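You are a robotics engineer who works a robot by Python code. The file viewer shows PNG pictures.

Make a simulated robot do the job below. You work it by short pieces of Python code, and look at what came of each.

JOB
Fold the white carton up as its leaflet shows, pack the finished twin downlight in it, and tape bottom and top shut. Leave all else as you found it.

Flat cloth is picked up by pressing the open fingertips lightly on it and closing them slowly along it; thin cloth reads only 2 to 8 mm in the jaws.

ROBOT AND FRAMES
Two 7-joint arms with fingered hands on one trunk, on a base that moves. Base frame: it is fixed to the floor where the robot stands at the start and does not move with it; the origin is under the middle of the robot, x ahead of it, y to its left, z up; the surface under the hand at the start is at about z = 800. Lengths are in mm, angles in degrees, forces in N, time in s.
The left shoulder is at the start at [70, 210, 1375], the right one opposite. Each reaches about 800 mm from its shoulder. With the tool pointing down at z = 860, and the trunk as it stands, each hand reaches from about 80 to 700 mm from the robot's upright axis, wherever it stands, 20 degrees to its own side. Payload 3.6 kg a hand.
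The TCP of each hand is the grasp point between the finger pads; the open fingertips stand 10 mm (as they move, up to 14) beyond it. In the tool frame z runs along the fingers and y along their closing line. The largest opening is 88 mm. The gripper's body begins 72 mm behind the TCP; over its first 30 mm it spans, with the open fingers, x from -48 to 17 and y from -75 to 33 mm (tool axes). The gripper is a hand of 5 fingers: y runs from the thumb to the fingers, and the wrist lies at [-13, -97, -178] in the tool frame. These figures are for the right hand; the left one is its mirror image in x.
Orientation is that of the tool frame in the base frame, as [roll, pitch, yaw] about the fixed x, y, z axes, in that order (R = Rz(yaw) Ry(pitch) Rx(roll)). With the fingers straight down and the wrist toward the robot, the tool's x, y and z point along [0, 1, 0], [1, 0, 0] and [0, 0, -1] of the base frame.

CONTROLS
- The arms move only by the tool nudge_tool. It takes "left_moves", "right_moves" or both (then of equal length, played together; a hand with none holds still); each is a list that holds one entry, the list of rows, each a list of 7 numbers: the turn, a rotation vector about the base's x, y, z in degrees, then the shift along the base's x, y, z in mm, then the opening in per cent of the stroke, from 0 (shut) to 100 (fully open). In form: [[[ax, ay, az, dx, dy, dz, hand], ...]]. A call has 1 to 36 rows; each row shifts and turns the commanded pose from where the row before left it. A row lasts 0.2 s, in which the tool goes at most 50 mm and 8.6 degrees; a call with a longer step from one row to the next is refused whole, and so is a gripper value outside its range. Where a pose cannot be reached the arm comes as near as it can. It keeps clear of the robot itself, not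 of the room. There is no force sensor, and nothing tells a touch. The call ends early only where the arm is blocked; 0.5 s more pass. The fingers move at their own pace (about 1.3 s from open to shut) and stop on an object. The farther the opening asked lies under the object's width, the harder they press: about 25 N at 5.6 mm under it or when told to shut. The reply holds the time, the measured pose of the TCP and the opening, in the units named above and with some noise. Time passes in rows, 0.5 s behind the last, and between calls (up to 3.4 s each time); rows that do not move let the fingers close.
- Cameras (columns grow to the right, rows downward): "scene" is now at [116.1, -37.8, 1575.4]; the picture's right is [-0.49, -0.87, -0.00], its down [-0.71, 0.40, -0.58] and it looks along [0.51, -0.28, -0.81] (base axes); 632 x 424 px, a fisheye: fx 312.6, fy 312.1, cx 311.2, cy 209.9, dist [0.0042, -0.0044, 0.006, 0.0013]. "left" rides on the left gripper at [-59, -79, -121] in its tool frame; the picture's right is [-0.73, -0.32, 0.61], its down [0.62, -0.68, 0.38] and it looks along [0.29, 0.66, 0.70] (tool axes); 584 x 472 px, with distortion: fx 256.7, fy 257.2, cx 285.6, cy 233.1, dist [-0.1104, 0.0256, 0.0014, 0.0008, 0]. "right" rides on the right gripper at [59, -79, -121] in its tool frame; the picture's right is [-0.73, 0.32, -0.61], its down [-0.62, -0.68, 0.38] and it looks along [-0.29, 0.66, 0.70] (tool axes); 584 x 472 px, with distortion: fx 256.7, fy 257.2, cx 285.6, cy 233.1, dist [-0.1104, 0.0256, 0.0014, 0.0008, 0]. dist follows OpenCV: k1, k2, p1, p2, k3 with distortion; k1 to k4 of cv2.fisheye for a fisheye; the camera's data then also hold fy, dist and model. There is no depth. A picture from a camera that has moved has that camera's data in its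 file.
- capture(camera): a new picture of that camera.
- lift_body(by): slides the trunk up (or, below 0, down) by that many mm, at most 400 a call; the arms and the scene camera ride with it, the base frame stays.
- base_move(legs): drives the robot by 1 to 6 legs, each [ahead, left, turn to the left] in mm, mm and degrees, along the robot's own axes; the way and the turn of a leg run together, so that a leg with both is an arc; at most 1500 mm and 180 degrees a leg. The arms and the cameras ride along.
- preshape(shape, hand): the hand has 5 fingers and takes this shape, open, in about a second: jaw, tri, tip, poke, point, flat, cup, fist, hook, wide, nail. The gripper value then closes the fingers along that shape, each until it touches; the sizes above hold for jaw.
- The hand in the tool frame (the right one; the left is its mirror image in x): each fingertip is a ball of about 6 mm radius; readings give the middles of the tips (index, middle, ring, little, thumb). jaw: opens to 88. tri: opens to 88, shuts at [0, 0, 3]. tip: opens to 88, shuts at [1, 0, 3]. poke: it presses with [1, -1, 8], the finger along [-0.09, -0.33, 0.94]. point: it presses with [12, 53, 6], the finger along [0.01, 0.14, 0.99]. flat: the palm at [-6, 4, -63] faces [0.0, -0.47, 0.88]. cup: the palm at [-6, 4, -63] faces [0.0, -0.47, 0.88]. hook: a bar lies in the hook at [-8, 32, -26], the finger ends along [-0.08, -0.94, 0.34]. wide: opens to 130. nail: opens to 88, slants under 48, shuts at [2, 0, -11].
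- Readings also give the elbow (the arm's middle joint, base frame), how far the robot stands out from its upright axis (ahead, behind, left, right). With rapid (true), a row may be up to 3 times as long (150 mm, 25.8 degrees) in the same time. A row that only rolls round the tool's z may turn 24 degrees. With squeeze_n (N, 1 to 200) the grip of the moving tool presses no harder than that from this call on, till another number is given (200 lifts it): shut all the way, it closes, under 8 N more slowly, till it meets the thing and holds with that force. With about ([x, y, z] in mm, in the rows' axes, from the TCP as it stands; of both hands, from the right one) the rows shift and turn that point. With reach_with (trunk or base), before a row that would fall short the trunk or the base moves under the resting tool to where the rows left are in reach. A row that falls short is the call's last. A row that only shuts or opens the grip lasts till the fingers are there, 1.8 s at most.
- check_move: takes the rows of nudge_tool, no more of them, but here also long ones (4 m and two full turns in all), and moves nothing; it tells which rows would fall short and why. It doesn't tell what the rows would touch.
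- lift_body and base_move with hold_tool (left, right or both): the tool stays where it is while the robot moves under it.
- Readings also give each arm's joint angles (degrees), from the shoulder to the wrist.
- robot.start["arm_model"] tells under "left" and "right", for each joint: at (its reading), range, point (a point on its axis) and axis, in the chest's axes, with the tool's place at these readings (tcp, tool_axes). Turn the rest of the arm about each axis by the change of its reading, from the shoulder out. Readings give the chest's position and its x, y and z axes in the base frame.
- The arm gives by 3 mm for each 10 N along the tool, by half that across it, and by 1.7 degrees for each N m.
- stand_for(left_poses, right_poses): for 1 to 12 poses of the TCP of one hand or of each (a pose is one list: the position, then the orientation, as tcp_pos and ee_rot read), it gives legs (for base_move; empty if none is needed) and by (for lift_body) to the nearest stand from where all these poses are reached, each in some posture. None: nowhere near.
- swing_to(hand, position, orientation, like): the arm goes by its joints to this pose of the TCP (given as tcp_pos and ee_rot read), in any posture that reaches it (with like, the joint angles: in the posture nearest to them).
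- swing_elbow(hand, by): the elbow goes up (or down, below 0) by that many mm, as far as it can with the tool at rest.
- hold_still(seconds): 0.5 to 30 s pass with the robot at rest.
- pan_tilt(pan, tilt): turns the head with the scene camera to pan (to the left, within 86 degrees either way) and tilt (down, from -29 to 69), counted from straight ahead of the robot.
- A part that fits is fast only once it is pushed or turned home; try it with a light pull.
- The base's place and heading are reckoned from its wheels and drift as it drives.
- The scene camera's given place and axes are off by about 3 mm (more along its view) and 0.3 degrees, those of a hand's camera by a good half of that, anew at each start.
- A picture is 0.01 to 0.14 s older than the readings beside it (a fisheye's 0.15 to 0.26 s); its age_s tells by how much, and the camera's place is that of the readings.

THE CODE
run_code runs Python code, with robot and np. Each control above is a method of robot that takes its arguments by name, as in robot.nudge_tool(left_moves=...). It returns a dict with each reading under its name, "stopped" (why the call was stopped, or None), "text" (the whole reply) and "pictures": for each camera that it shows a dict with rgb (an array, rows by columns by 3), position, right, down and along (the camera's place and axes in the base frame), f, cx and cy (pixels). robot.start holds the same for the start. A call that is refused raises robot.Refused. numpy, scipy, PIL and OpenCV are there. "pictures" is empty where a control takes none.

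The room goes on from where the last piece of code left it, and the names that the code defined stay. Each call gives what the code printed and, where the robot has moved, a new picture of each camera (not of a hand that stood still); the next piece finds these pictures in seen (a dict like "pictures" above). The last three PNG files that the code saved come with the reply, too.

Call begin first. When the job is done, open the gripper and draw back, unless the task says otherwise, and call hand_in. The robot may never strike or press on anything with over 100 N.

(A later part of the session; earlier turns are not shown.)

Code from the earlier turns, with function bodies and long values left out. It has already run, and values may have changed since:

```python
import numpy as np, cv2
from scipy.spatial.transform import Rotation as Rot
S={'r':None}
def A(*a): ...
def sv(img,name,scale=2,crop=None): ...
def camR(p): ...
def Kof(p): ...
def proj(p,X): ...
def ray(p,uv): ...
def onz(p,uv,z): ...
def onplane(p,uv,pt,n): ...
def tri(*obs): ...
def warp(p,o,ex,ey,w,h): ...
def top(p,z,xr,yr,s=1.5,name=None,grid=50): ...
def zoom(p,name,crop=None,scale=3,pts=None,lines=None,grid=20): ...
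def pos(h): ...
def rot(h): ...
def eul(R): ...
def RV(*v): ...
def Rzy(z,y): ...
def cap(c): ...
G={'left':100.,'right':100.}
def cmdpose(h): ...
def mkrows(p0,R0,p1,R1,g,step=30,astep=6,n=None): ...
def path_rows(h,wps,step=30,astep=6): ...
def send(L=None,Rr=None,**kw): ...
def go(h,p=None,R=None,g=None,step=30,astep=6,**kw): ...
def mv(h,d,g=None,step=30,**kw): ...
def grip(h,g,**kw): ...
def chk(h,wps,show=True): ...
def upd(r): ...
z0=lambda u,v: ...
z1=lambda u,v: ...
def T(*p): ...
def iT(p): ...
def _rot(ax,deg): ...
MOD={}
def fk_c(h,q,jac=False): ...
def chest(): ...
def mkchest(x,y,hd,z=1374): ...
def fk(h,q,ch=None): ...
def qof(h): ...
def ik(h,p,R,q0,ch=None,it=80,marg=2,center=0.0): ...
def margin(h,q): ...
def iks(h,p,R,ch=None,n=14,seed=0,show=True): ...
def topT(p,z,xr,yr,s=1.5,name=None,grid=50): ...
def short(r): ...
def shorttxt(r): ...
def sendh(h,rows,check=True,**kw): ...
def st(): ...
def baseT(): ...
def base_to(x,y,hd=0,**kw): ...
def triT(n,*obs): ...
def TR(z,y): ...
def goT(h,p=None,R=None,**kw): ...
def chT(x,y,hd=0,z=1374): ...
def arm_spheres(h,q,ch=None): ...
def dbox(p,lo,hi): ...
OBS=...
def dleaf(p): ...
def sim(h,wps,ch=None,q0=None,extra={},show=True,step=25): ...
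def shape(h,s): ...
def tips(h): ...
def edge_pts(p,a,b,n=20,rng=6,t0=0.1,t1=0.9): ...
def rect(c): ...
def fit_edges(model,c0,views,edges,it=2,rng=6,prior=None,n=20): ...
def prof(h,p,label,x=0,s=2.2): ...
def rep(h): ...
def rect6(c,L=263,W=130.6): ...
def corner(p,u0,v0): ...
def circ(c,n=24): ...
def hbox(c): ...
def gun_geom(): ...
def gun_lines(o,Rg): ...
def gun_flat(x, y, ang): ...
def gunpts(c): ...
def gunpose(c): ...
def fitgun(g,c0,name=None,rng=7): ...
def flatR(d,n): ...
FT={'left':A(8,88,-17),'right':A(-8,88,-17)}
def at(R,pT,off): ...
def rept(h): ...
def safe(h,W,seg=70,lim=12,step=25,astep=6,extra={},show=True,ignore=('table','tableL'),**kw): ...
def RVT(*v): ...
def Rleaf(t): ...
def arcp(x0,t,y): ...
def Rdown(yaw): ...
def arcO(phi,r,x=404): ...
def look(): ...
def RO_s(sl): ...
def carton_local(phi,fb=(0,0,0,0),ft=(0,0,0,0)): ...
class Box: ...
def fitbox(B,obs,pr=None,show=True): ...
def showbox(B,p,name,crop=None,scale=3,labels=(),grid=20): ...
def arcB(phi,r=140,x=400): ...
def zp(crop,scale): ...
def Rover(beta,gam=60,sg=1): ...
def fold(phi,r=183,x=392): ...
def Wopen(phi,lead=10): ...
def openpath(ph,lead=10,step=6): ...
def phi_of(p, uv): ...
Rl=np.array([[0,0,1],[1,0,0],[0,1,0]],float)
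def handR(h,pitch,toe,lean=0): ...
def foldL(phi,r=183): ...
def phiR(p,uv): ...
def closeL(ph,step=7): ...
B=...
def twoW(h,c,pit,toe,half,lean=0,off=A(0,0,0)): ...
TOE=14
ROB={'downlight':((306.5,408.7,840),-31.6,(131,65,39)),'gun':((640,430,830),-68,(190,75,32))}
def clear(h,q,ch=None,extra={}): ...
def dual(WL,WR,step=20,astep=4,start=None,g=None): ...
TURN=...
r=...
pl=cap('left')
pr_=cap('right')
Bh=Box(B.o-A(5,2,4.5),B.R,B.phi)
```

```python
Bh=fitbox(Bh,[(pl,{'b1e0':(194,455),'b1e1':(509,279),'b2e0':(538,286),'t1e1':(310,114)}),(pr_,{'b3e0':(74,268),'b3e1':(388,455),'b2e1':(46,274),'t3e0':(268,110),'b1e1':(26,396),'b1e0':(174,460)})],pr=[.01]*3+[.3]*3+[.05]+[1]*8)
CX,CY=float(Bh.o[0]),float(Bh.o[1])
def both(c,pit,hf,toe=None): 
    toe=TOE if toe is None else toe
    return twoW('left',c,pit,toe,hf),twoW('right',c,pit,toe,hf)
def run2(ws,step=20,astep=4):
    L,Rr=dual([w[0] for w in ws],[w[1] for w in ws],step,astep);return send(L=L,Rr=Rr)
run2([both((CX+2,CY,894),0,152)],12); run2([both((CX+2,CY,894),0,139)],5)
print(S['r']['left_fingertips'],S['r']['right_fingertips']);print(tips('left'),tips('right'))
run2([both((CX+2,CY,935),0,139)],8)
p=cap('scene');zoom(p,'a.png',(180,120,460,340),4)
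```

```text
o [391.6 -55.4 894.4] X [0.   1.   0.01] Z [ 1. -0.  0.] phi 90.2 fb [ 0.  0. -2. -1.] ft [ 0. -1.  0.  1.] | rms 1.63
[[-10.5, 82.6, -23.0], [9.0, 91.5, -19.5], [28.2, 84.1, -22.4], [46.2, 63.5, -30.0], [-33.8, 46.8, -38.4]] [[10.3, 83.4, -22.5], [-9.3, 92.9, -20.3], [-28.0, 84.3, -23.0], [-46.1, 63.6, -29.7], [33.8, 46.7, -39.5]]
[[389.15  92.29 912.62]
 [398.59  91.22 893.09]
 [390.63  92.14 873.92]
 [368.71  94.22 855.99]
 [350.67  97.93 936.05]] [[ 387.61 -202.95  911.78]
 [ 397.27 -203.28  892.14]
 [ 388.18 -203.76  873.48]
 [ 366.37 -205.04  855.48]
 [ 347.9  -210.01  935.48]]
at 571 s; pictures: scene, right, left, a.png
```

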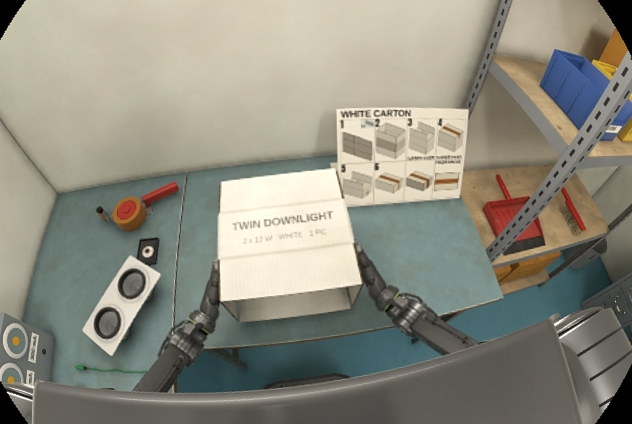

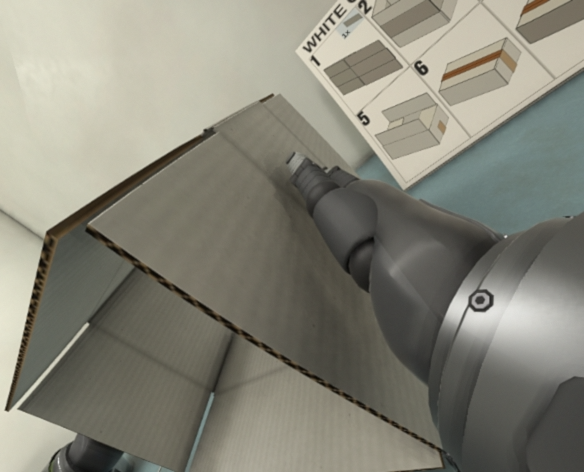

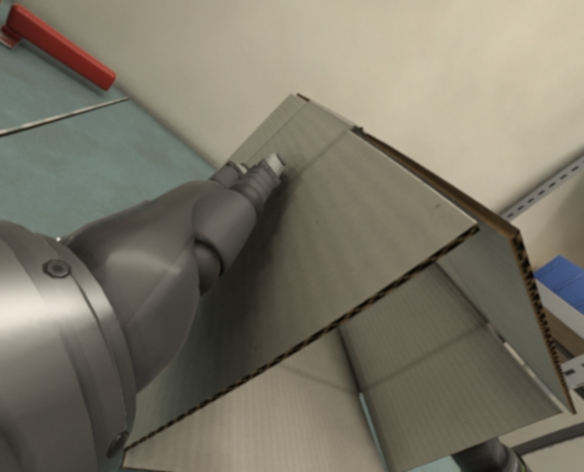

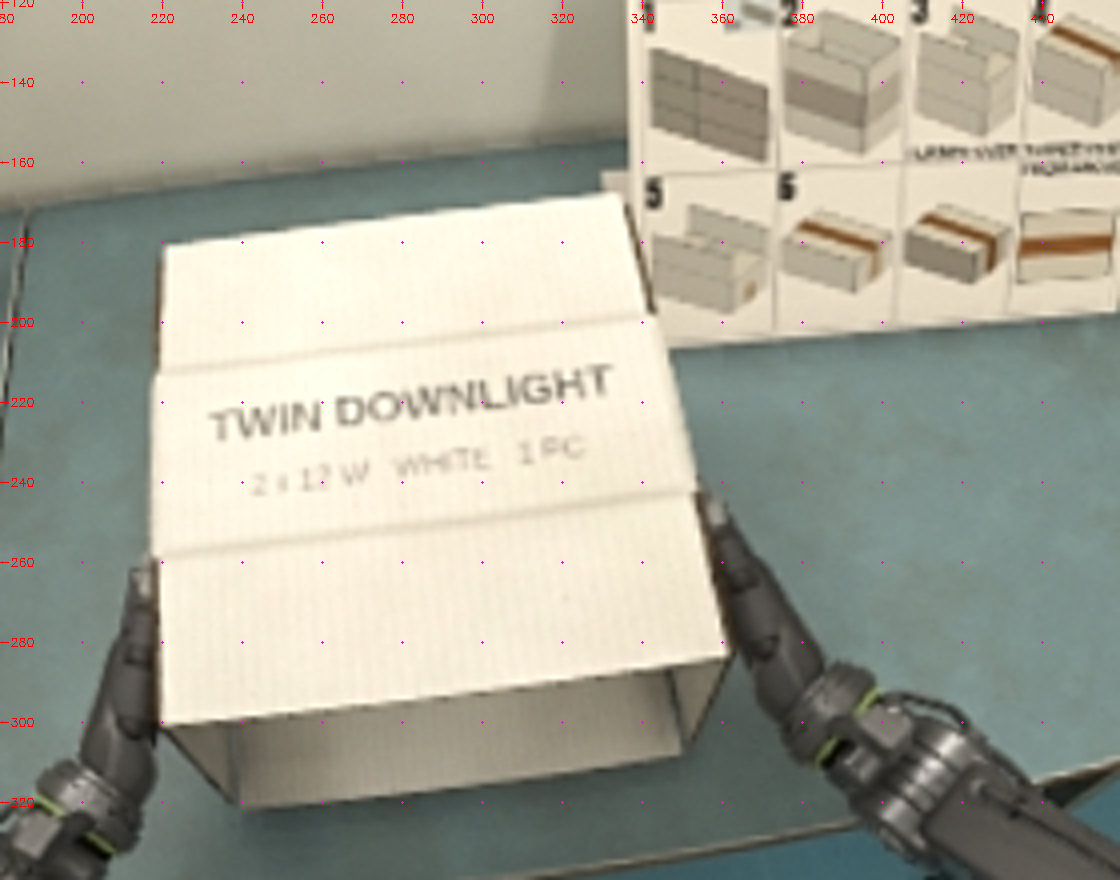

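```python
run2([both((CX+2,CY,z),pp,139) for pp,z in((15,968),(30,985),(45,992))],10,2.5)
st();print(tips('left')[1],tips('right')[1])
```

```text
left T [ 344.8   51.4 1054.1] z [ 0.19 -0.96 -0.18] y [ 0.68  0.27 -0.68] open 0.0 flat q [ 19  61 -58 120  30 -22 142] elbT [  56.  413. 1232.]
right T [ 344.6 -162.  1054.5] z [ 0.19  0.96 -0.2 ] y [ 0.68 -0.27 -0.68] open 80.7 flat q [ 14  60 -52 121  34 -24 135] elbT [  49. -519. 1224.]
baseT [-84.12 -55.27] hd 0.4 chest z 1385.2 t 575.4
[396.43  91.07 990.1 ] [ 394.77 -202.95  990.79]
at 575 s; pictures: scene, right, left
```

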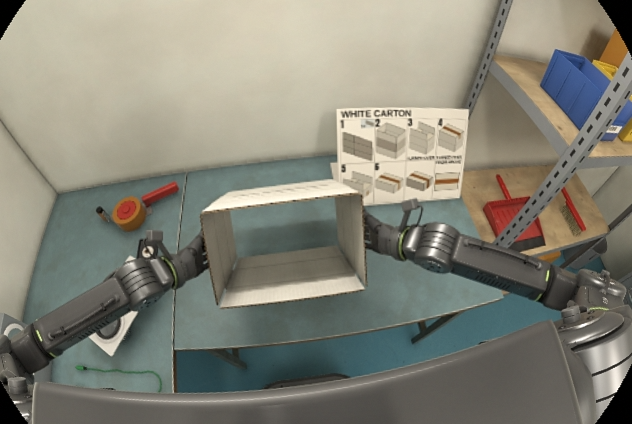

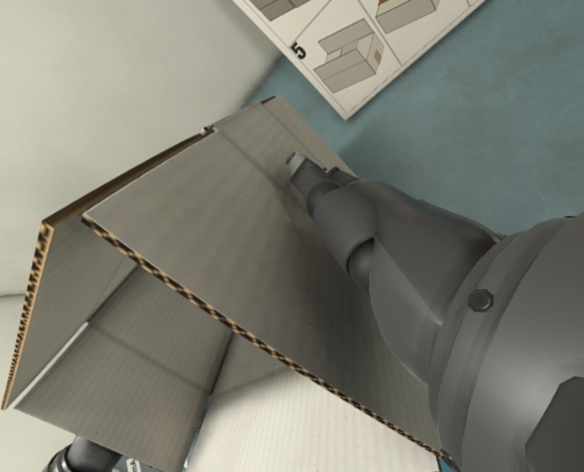

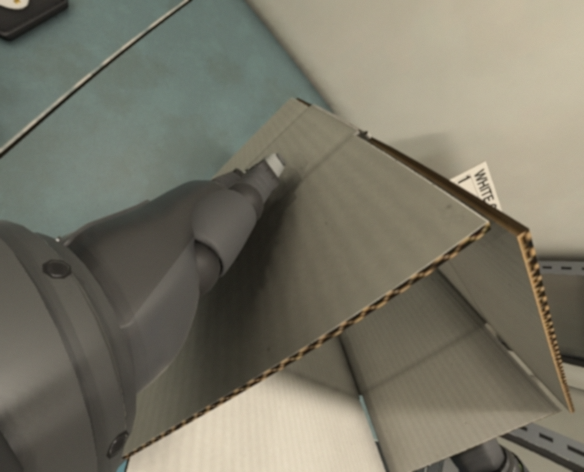

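```python
ws=[both((CX+2,CY,z),pp,139) for pp,z in((60,992),(75,984),(90,965))]
L,Rr=dual([w[0] for w in ws],[w[1] for w in ws],10,2.5)
r=robot.check_move(left_moves=[L],right_moves=[Rr]);print(shorttxt(r) or 'ok')
if not short(r): send(L=L,Rr=Rr)
st();print(tips('left')[1],tips('right')[1])
p=cap('scene');pl=cap('left');pr_=cap('right')
Rup=RV(0,90,0)@Rl
Bu=Box((CX,CY,965),Rup,90)
showbox(Bu,p,'a.png',(180,120,460,340),4,labels=['b0e0','b0e1','b2e0','b2e1','t0e0','t0e1']);showbox(Bu,pl,'b.png',None,2)
```

```text
ok
left T [ 399.5   49.2 1043.7] z [ 0.   -0.97 -0.26] y [ 0.    0.26 -0.97] open 80.5 flat q [ 53  50 -76  95  98 -53 120] elbT [ 165.  373. 1263.]
right T [ 399.4 -163.3 1044.4] z [ 0.01  0.96 -0.26] y [-0.   -0.26 -0.97] open 0.2 flat q [ 45  49 -65  96  93 -58 121] elbT [ 153. -481. 1240.]
baseT [-84.12 -55.27] hd 0.4 chest z 1386.2 t 580.0
[390.59  90.07 961.8 ] [ 390.51 -204.55  961.22]
at 580 s; pictures: scene, right, left, a.png, b.png
```

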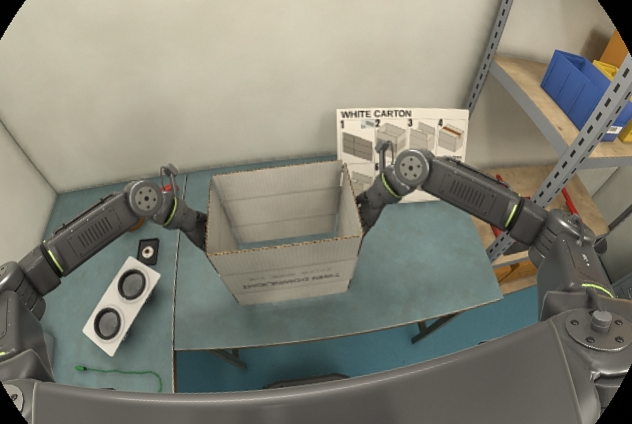

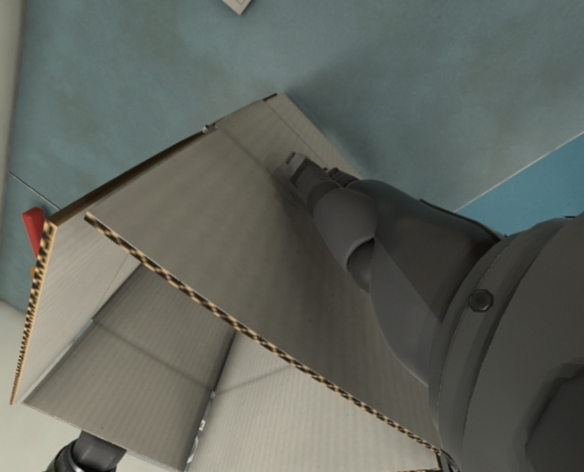

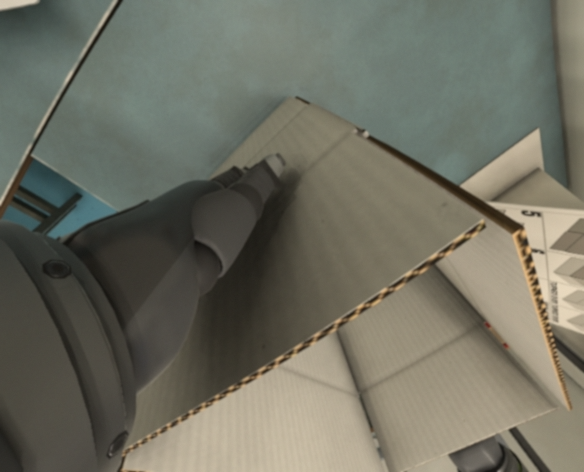

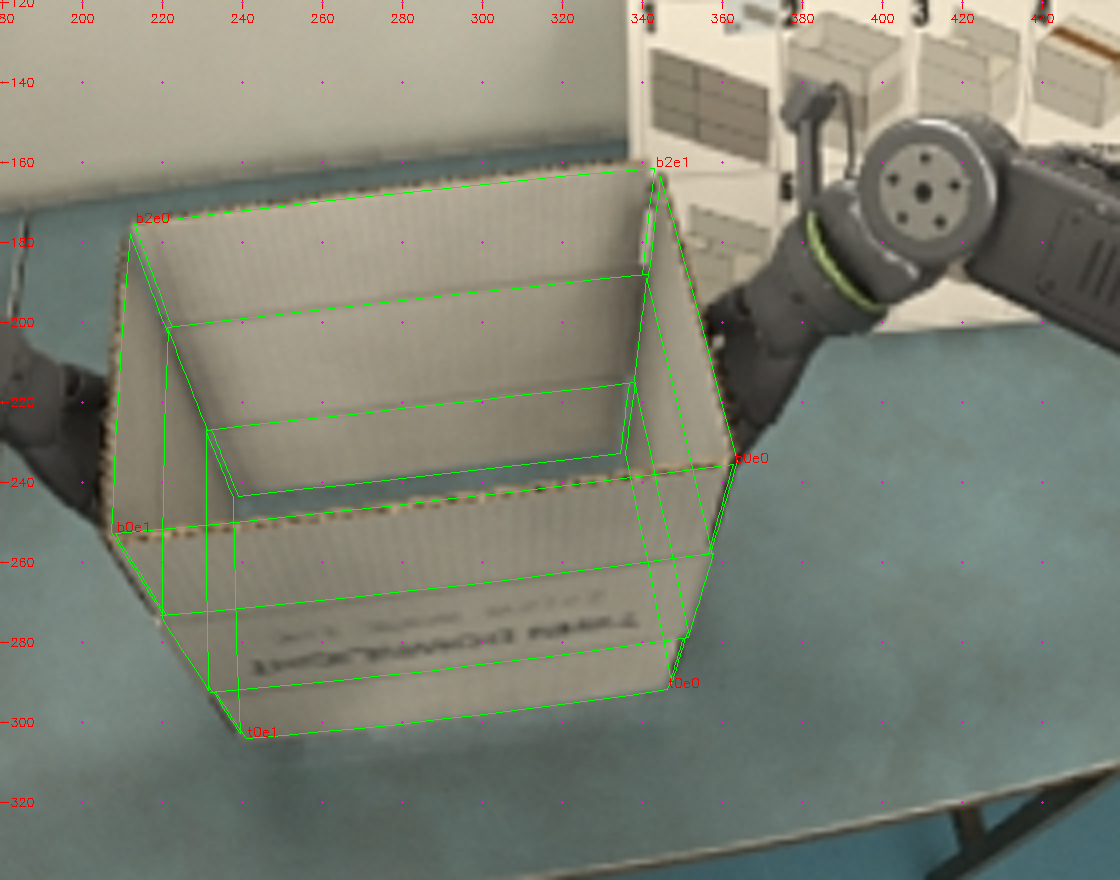

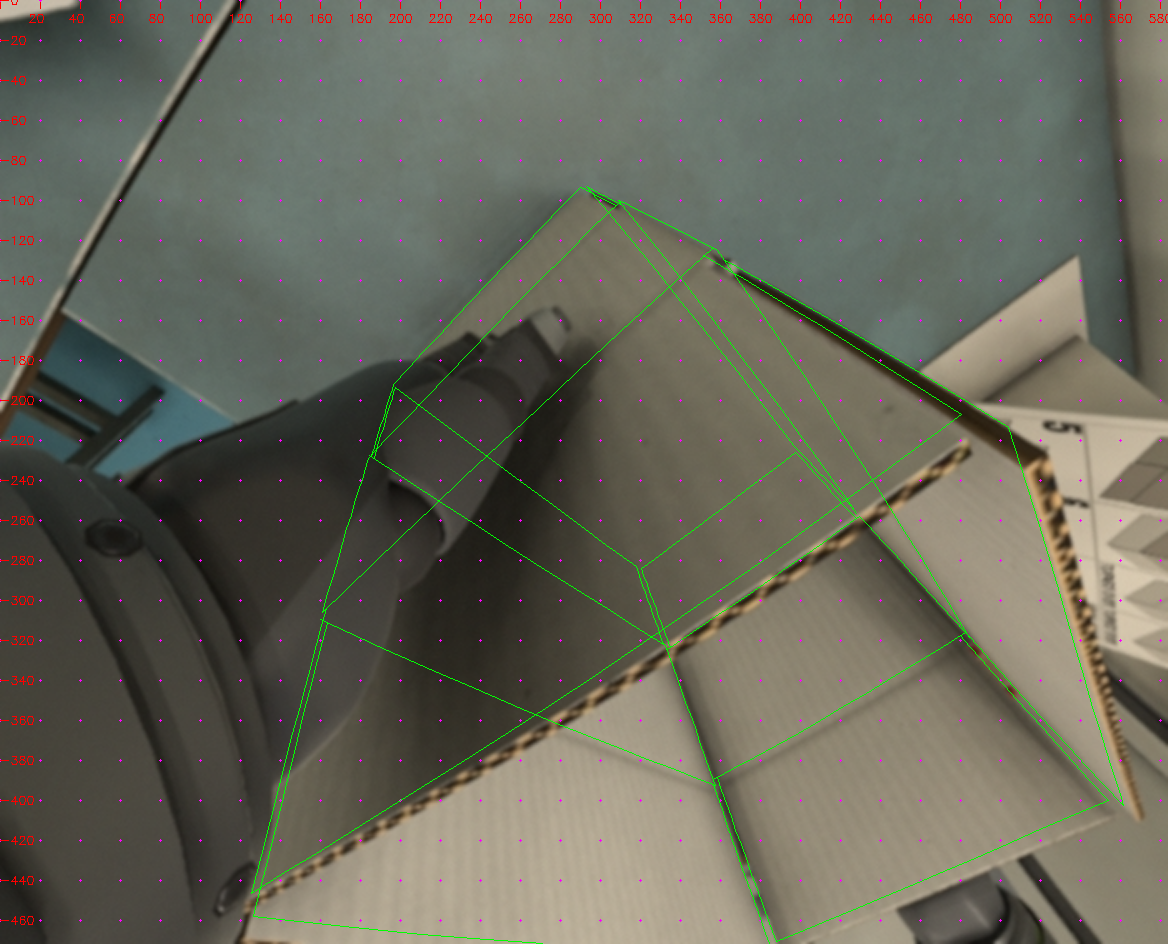

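```python
run2([both((CX+2,CY,949),90,139)],4); run2([both((CX+2,CY,949),90,150),both((CX+2,CY,955),90,170)],5)
p=cap('scene');pl=cap('left');pr_=cap('right')
Bu=Box((CX,CY,947.5),Rup,90)
showbox(Bu,pl,'a.png',None,2);showbox(Bu,pr_,'b.png',None,2)
def shortW(h,th,c,zh,r=60,toe=30,pit=85,gap=0):
    s=1 if h=='left' else -1;a=np.radians(th);t=8+gap
    P=A(c[0],c[1]+s*(140-r*np.sin(a)+t*np.cos(a)),zh+r*np.cos(a)+t*np.sin(a))
    R=handR(h,pit,toe);return (at(R,P,FT[h]+3*A(0,.883,.47)),R)
for h in('left','right'):
    sim(h,[shortW(h,0,(CX,CY),1000.5,gap=20)]+[shortW(h,t,(CX,CY),1000.5) for t in(0,30,60,90,120)])
```

```text
[ 392  100 1152] q [ 48  63 -62 100 122 -56 101] err 0.0 m 25 elb [ 117  418 1286] clr (207, 'downlight', 'hand')
[ 392   80 1152] q [ 49  61 -63 102 120 -54 104] err 0.0 m 27 elb [ 124  413 1282] clr (268, 'downlight', 'hand')
[ 392   49 1148] q [ 50  57 -65 103 116 -51 109] err 0.0 m 29 elb [ 137  402 1274] clr (274, 'downlight', 'hand')
[ 392   24 1129] q [ 49  54 -67 102 113 -48 111] err 0.0 m 32 elb [ 147  389 1262] clr (281, 'table', 'hand')
[ 392   12 1100] q [ 47  51 -69  99 111 -46 109] err 0.0 m 34 elb [ 151  378 1247] clr (252, 'table', 'hand')
[ 392   16 1069] q [ 44  49 -69  95 112 -45 103] err 0.0 m 35 elb [ 148  371 1234] clr (221, 'table', 'hand')
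[ 392 -211 1152] q [ 40  61 -51 100 118 -60 103] err 0.0 m 21 elb [ 110 -521 1269] clr (197, 'post', 'fore')
[ 392 -191 1152] q [ 41  59 -52 101 116 -58 106] err 0.0 m 23 elb [ 117 -515 1264] clr (204, 'post', 'fore')
[ 392 -160 1148] q [ 42  56 -54 103 111 -56 111] err 0.0 m 24 elb [ 129 -504 1255] clr (208, 'post', 'upper')
[ 392 -135 1129] q [ 41  52 -57 102 108 -53 112] err 0.0 m 27 elb [ 138 -491 1242] clr (210, 'post', 'upper')
[ 392 -123 1100] q [ 40  49 -58  99 106 -51 110] err 0.0 m 29 elb [ 140 -480 1228] clr (214, 'post', 'upper')
[ 392 -127 1069] q [ 37  48 -58  95 107 -50 105] err 0.0 m 30 elb [ 136 -473 1216] clr (221, 'post', 'upper')
at 585 s; pictures: scene, right, left, a.png, b.png
```

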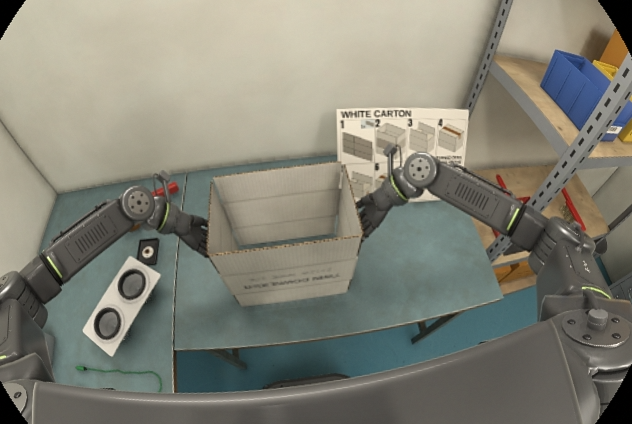

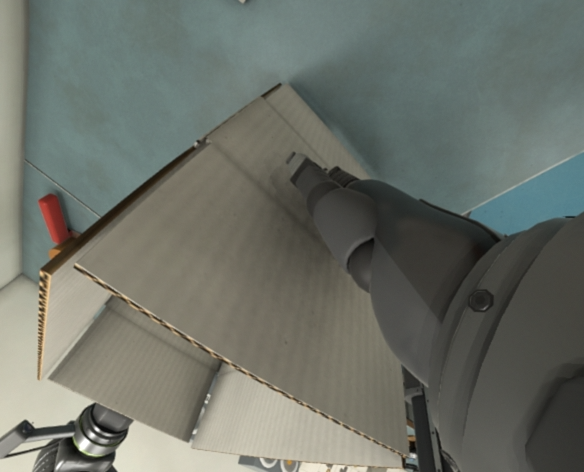

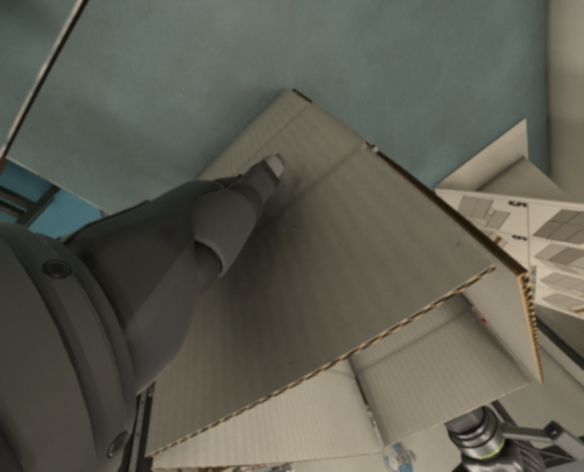

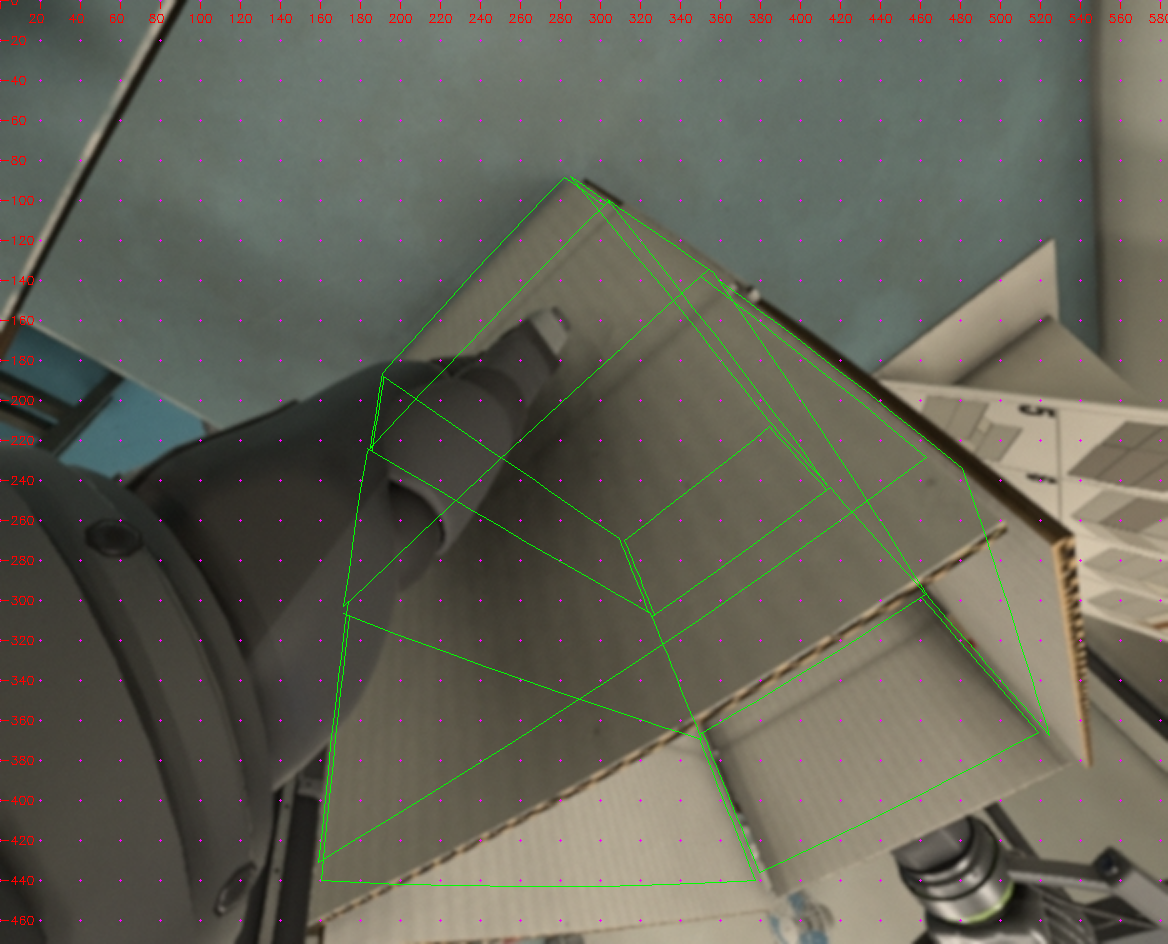

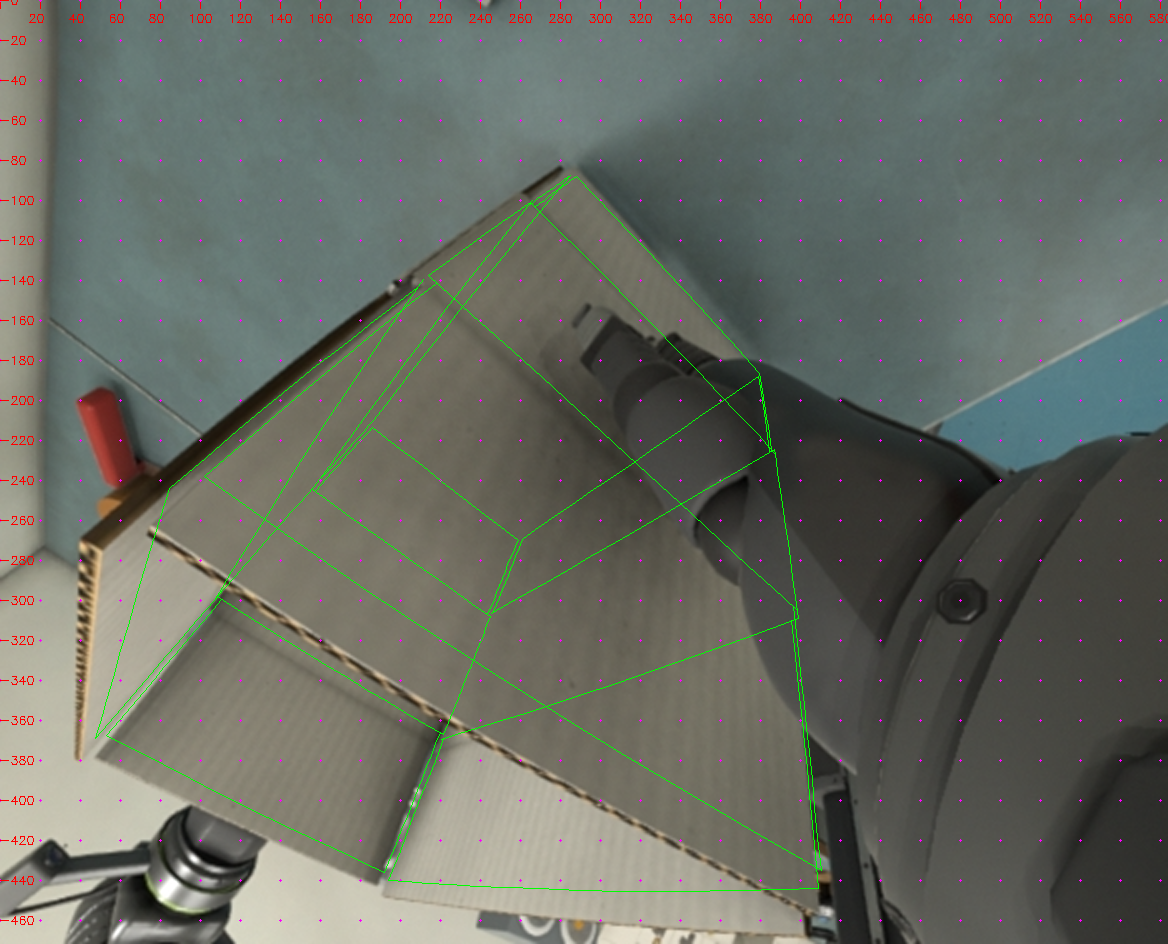

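```python
OL={'b1e1':(502,265),'b2e0':(533,271),'t1e1':(290,91),'b3e0':(533,382),'b3e1':(386,447),'b2e1':(545,381),'b1e0':(153,462)}
OR={'b3e0':(75,266),'b2e1':(44,272),'t3e0':(287,85),'b2e0':(39,379),'b1e1':(48,378),'b1e0':(190,441),'b3e1':(405,456)}
for k in OL:
    if k in OR:
        X,e=tri((pl,OL[k]),(pr_,OR[k]));print(k,iT(X).round(1),e.round(1),Bu.pts()[k].round(1))
Bu2=fitbox(Bu,[(pl,OL),(pr_,OR)],pr=[.01]*3+[.05]*3+[.05]+[.3]*8)
showbox(Bu2,pl,'a.png',None,2);showbox(Bu2,p,'b.png',(180,120,460,340),4)
print(tips('left')[1],tips('right')[1])
```

```text
b1e1 [ 477.9   75.9 1102.2] [2.8 2.8] [ 479.1   84.6 1090.5]
b2e0 [ 483.4   72.3 1106.7] [3. 3.] [ 482.1   81.6 1094. ]
b3e0 [ 478.1 -201.4 1105.6] [1.3 1.3] [ 479.1 -195.4 1090.5]
b3e1 [ 307.7 -193.6 1102.4] [1.3 1.3] [ 304.1 -195.4 1090.5]
b2e1 [ 485.6 -191.  1108.6] [2.5 2.5] [ 482.1 -192.4 1094. ]
b1e0 [ 302.9   84.8 1100.2] [4.1 4.1] [ 304.1   84.6 1090.5]
o [393.2 -56.4 960.5] X [0.01 1.   0.  ] Z [ 0.01  0.   -1.  ] phi 92.4 fb [ 0.  0. -2.  1.] ft [ 0.  0.  0. -0.] | rms 3.67
[390.52  91.   957.88] [ 391.66 -203.04  958.84]
at 585 s; pictures: a.png, b.png
```

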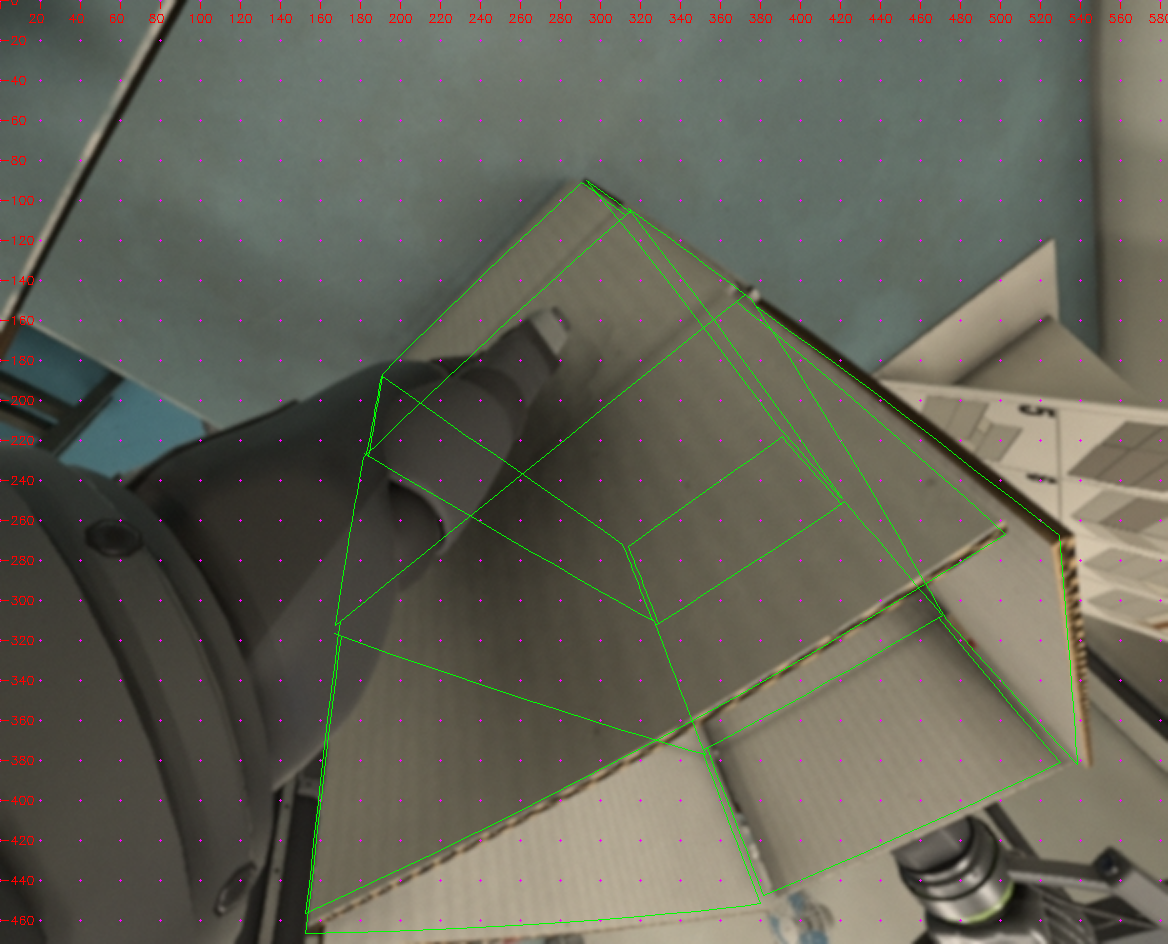

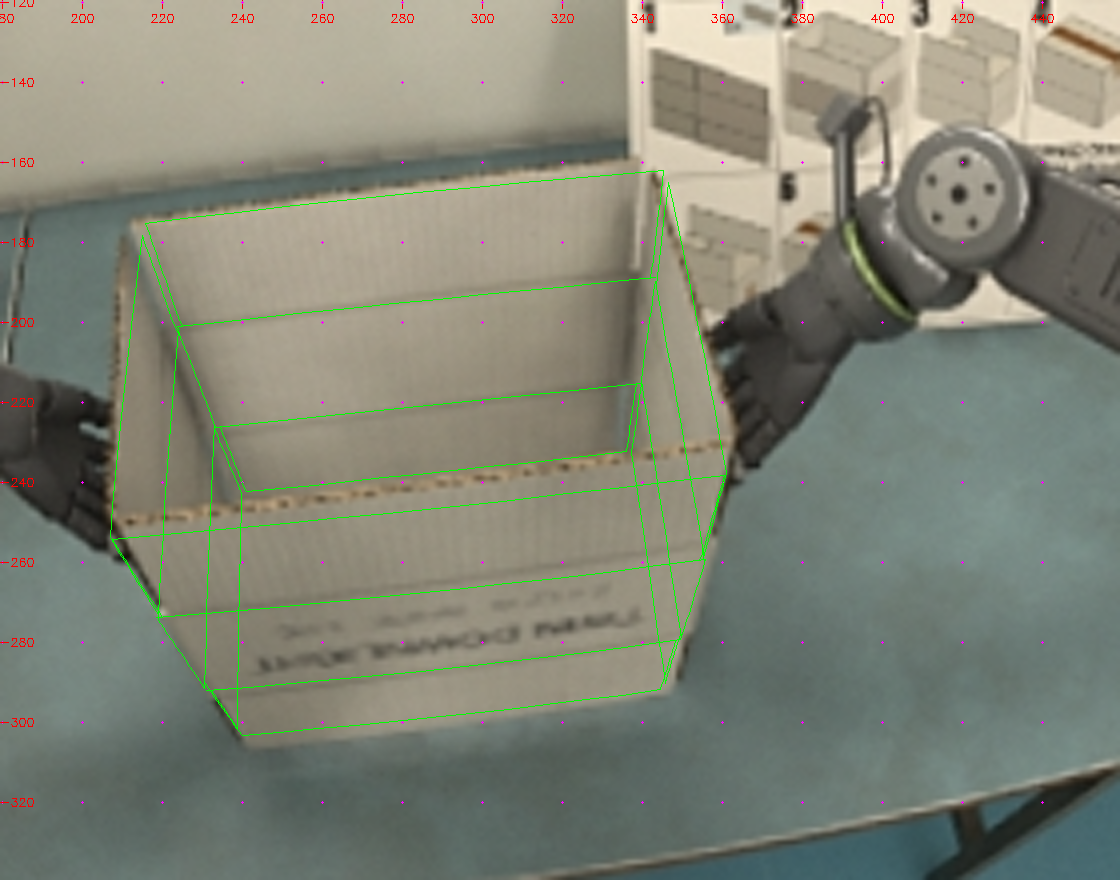

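```python
st();print(G);print(S['r']['left_fingertips'],S['r']['right_fingertips']);print(tips('left'),tips('right'))
print([w[0] for w in both((CX+2,CY,955),90,170)])
print(S['r']['text'])
```

```text
left T [ 399.    64.  1039.2] z [-0.   -0.98 -0.19] y [ 0.    0.19 -0.98] open 80.3 flat q [ 49  51 -73  91 105 -53 110] elbT [ 152.  378. 1253.]
right T [ 401.1 -176.2 1039.1] z [-0.    0.98 -0.19] y [-0.01 -0.19 -0.98] open 80.4 flat q [ 42  50 -62  91 100 -58 112] elbT [ 144. -485. 1234.]
baseT [-84.12 -55.27] hd 0.4 chest z 1386.2 t 584.2
{'left': 100.0, 'right': 100.0}
[[-10.5, 76.3, -15.1], [8.7, 84.9, -11.4], [26.9, 74.4, -13.9], [46.2, 63.5, -30.0], [-33.8, 46.8, -38.4]] [[10.1, 73.6, -13.5], [-9.0, 83.9, -11.4], [-27.1, 74.2, -13.8], [-46.1, 63.6, -29.7], [34.4, 47.5, -39.6]]
[[ 409.71   92.98  967.05]
 [ 390.52   91.    957.88]
 [ 372.3    91.57  968.63]
 [ 353.02  105.44  982.29]
 [ 433.01  110.31 1000.4 ]] [[ 410.83 -203.13  969.22]
 [ 391.66 -203.04  958.84]
 [ 373.63 -203.66  968.94]
 [ 354.77 -217.38  982.44]
 [ 435.41 -223.84  999.54]]
[array([ 401.57,   76.74, 1036.26]), array([ 401.57, -187.62, 1036.26])]
taken
at 585 s; pictures: none, as the robot has not moved
```

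```python
def mv2(dl,dr=None,step=5,g=None):
    dl=np.array(dl,float);dr=dl*A(1,-1,1) if dr is None else np.array(dr,float)
    n=int(max(1,np.ceil(max(np.linalg.norm(dl),np.linalg.norm(dr))/step)))
    I=np.eye(3);z=A(0,0,0)
    return send(L=mkrows(z,I,T(*dl),I,G['left'] if g is None else g,n=n),Rr=mkrows(z,I,T(*dr),I,G['right'] if g is None else g,n=n))
def ft(): print('L',iT(pos('left')).round(1),tips('left')[1].round(1),S['r']['left_fingertips'][1],'R',iT(pos('right')).round(1),tips('right')[1].round(1),S['r']['right_fingertips'][1])
mv2((0,0,-11),step=3);ft()
for i in range(3):
    mv2((0,6,0),step=3);ft()
```

```text
L [ 400.6   59.5 1028. ] [391.8  89.8 942.5] [9.0, 89.2, -16.3] R [ 400.5 -171.3 1029.6] [ 391.2 -202.8  943.3] [-9.0, 90.3, -17.2]
L [ 399.6   63.3 1028.2] [391.4  89.1 944.8] [8.4, 86.3, -12.8] R [ 401.1 -176.5 1029.6] [ 391.3 -203.5  945. ] [-9.2, 87.8, -13.7]
L [ 399.2   68.2 1030.3] [389.8  91.2 947.8] [9.5, 84.9, -11.1] R [ 402.  -180.  1029.8] [ 392.2 -203.8  947.1] [-9.4, 85.3, -11.9]
L [ 399.2   73.  1030.4] [389.5 100.1 944.6] [9.8, 88.6, -15.5] R [ 401.3 -185.5 1029. ] [ 392.3 -213.8  942.3] [-8.5, 89.7, -16.5]
at 590 s; pictures: scene, right, left
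```

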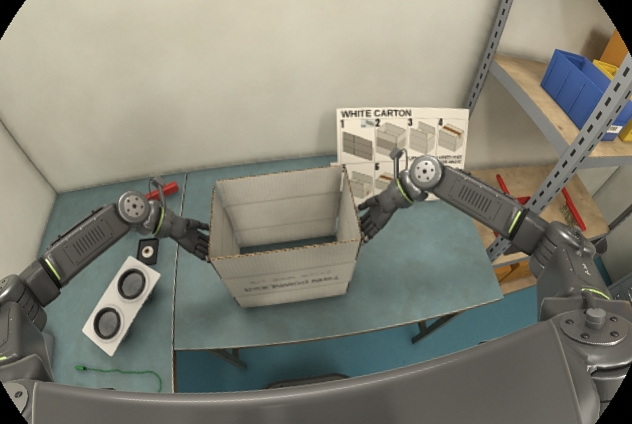

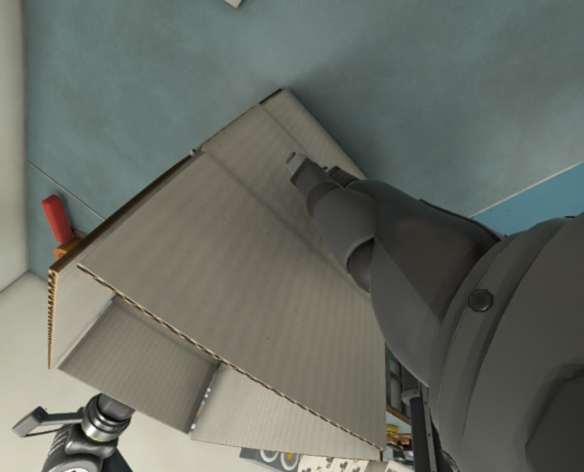

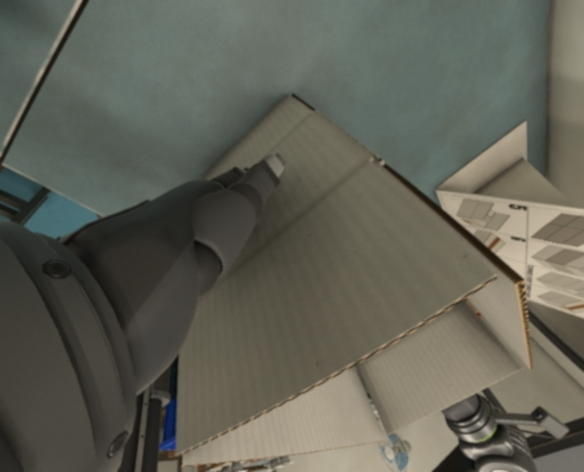

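```python
TRK={'left':None,'right':None}
def sync(*hs):
    for h in hs or ('left','right'): TRK[h]=(pos(h),rot(h))
def free(*hs):
    for h in hs or ('left','right'): TRK[h]=None
def cmdpose(h): return TRK[h] if TRK[h] is not None else (pos(h),rot(h))
def _integ(h,rows):
    if TRK[h] is None: return
    p,R=TRK[h]
    for r in rows: p=p+np.array(r[3:6]);R=RV(r[:3])@R
    TRK[h]=(p,R)
def send(L=None,Rr=None,**kw):
    n=len(L if L is not None else Rr); r=None
    for i in range(0,n,36):
        a={}
        if L is not None: a['left_moves']=[L[i:i+36]]
        if Rr is not None: a['right_moves']=[Rr[i:i+36]]
        r=upd(robot.nudge_tool(**a,**kw))
        if L is not None: G['left']=L[i:i+36][-1][6];_integ('left',L[i:i+36])
        if Rr is not None: G['right']=Rr[i:i+36][-1][6];_integ('right',Rr[i:i+36])
        if r.get('stopped'):
            for h in TRK:
                if TRK[h] is not None: sync(h)
            raise RuntimeError('stopped: '+str(r['stopped']))
    return r
def run2(ws,step=20,astep=4,check=True):
    L,Rr=dual([w[0] for w in ws],[w[1] for w in ws],step,astep,start={h:cmdpose(h) for h in TRK})
    if check and len(L)<=36:
        r=robot.check_move(left_moves=[L],right_moves=[Rr])
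        if short(r): raise RuntimeError('NOT MOVED '+shorttxt(r))
    return send(L=L,Rr=Rr)
mv2((0,15,0),step=8)
def sw(th,gap=0,c=None,zh=1001,**k): c=c or (CX,CY);return shortW('left',th,c,zh,gap=gap,**k),shortW('right',th,c,zh,gap=gap,**k)
run2([sw(0,35)],25,5);ft()
p=cap('scene');pl=cap('left');pr_=cap('right')
showbox(Bu,pl,'a.png',None,2);showbox(Bu,pr_,'b.png',None,2);showbox(Bu,p,'c.png',(180,120,460,340),4)
```

```text
L [ 392.1  115.1 1153.7] [ 389.8  128.  1064.2] [9.8, 88.6, -15.5] R [ 392.3 -224.9 1153.6] [ 392.  -238.6 1063. ] [-8.5, 89.7, -16.5]
at 593 s; pictures: scene, right, left, a.png, b.png, c.png
```

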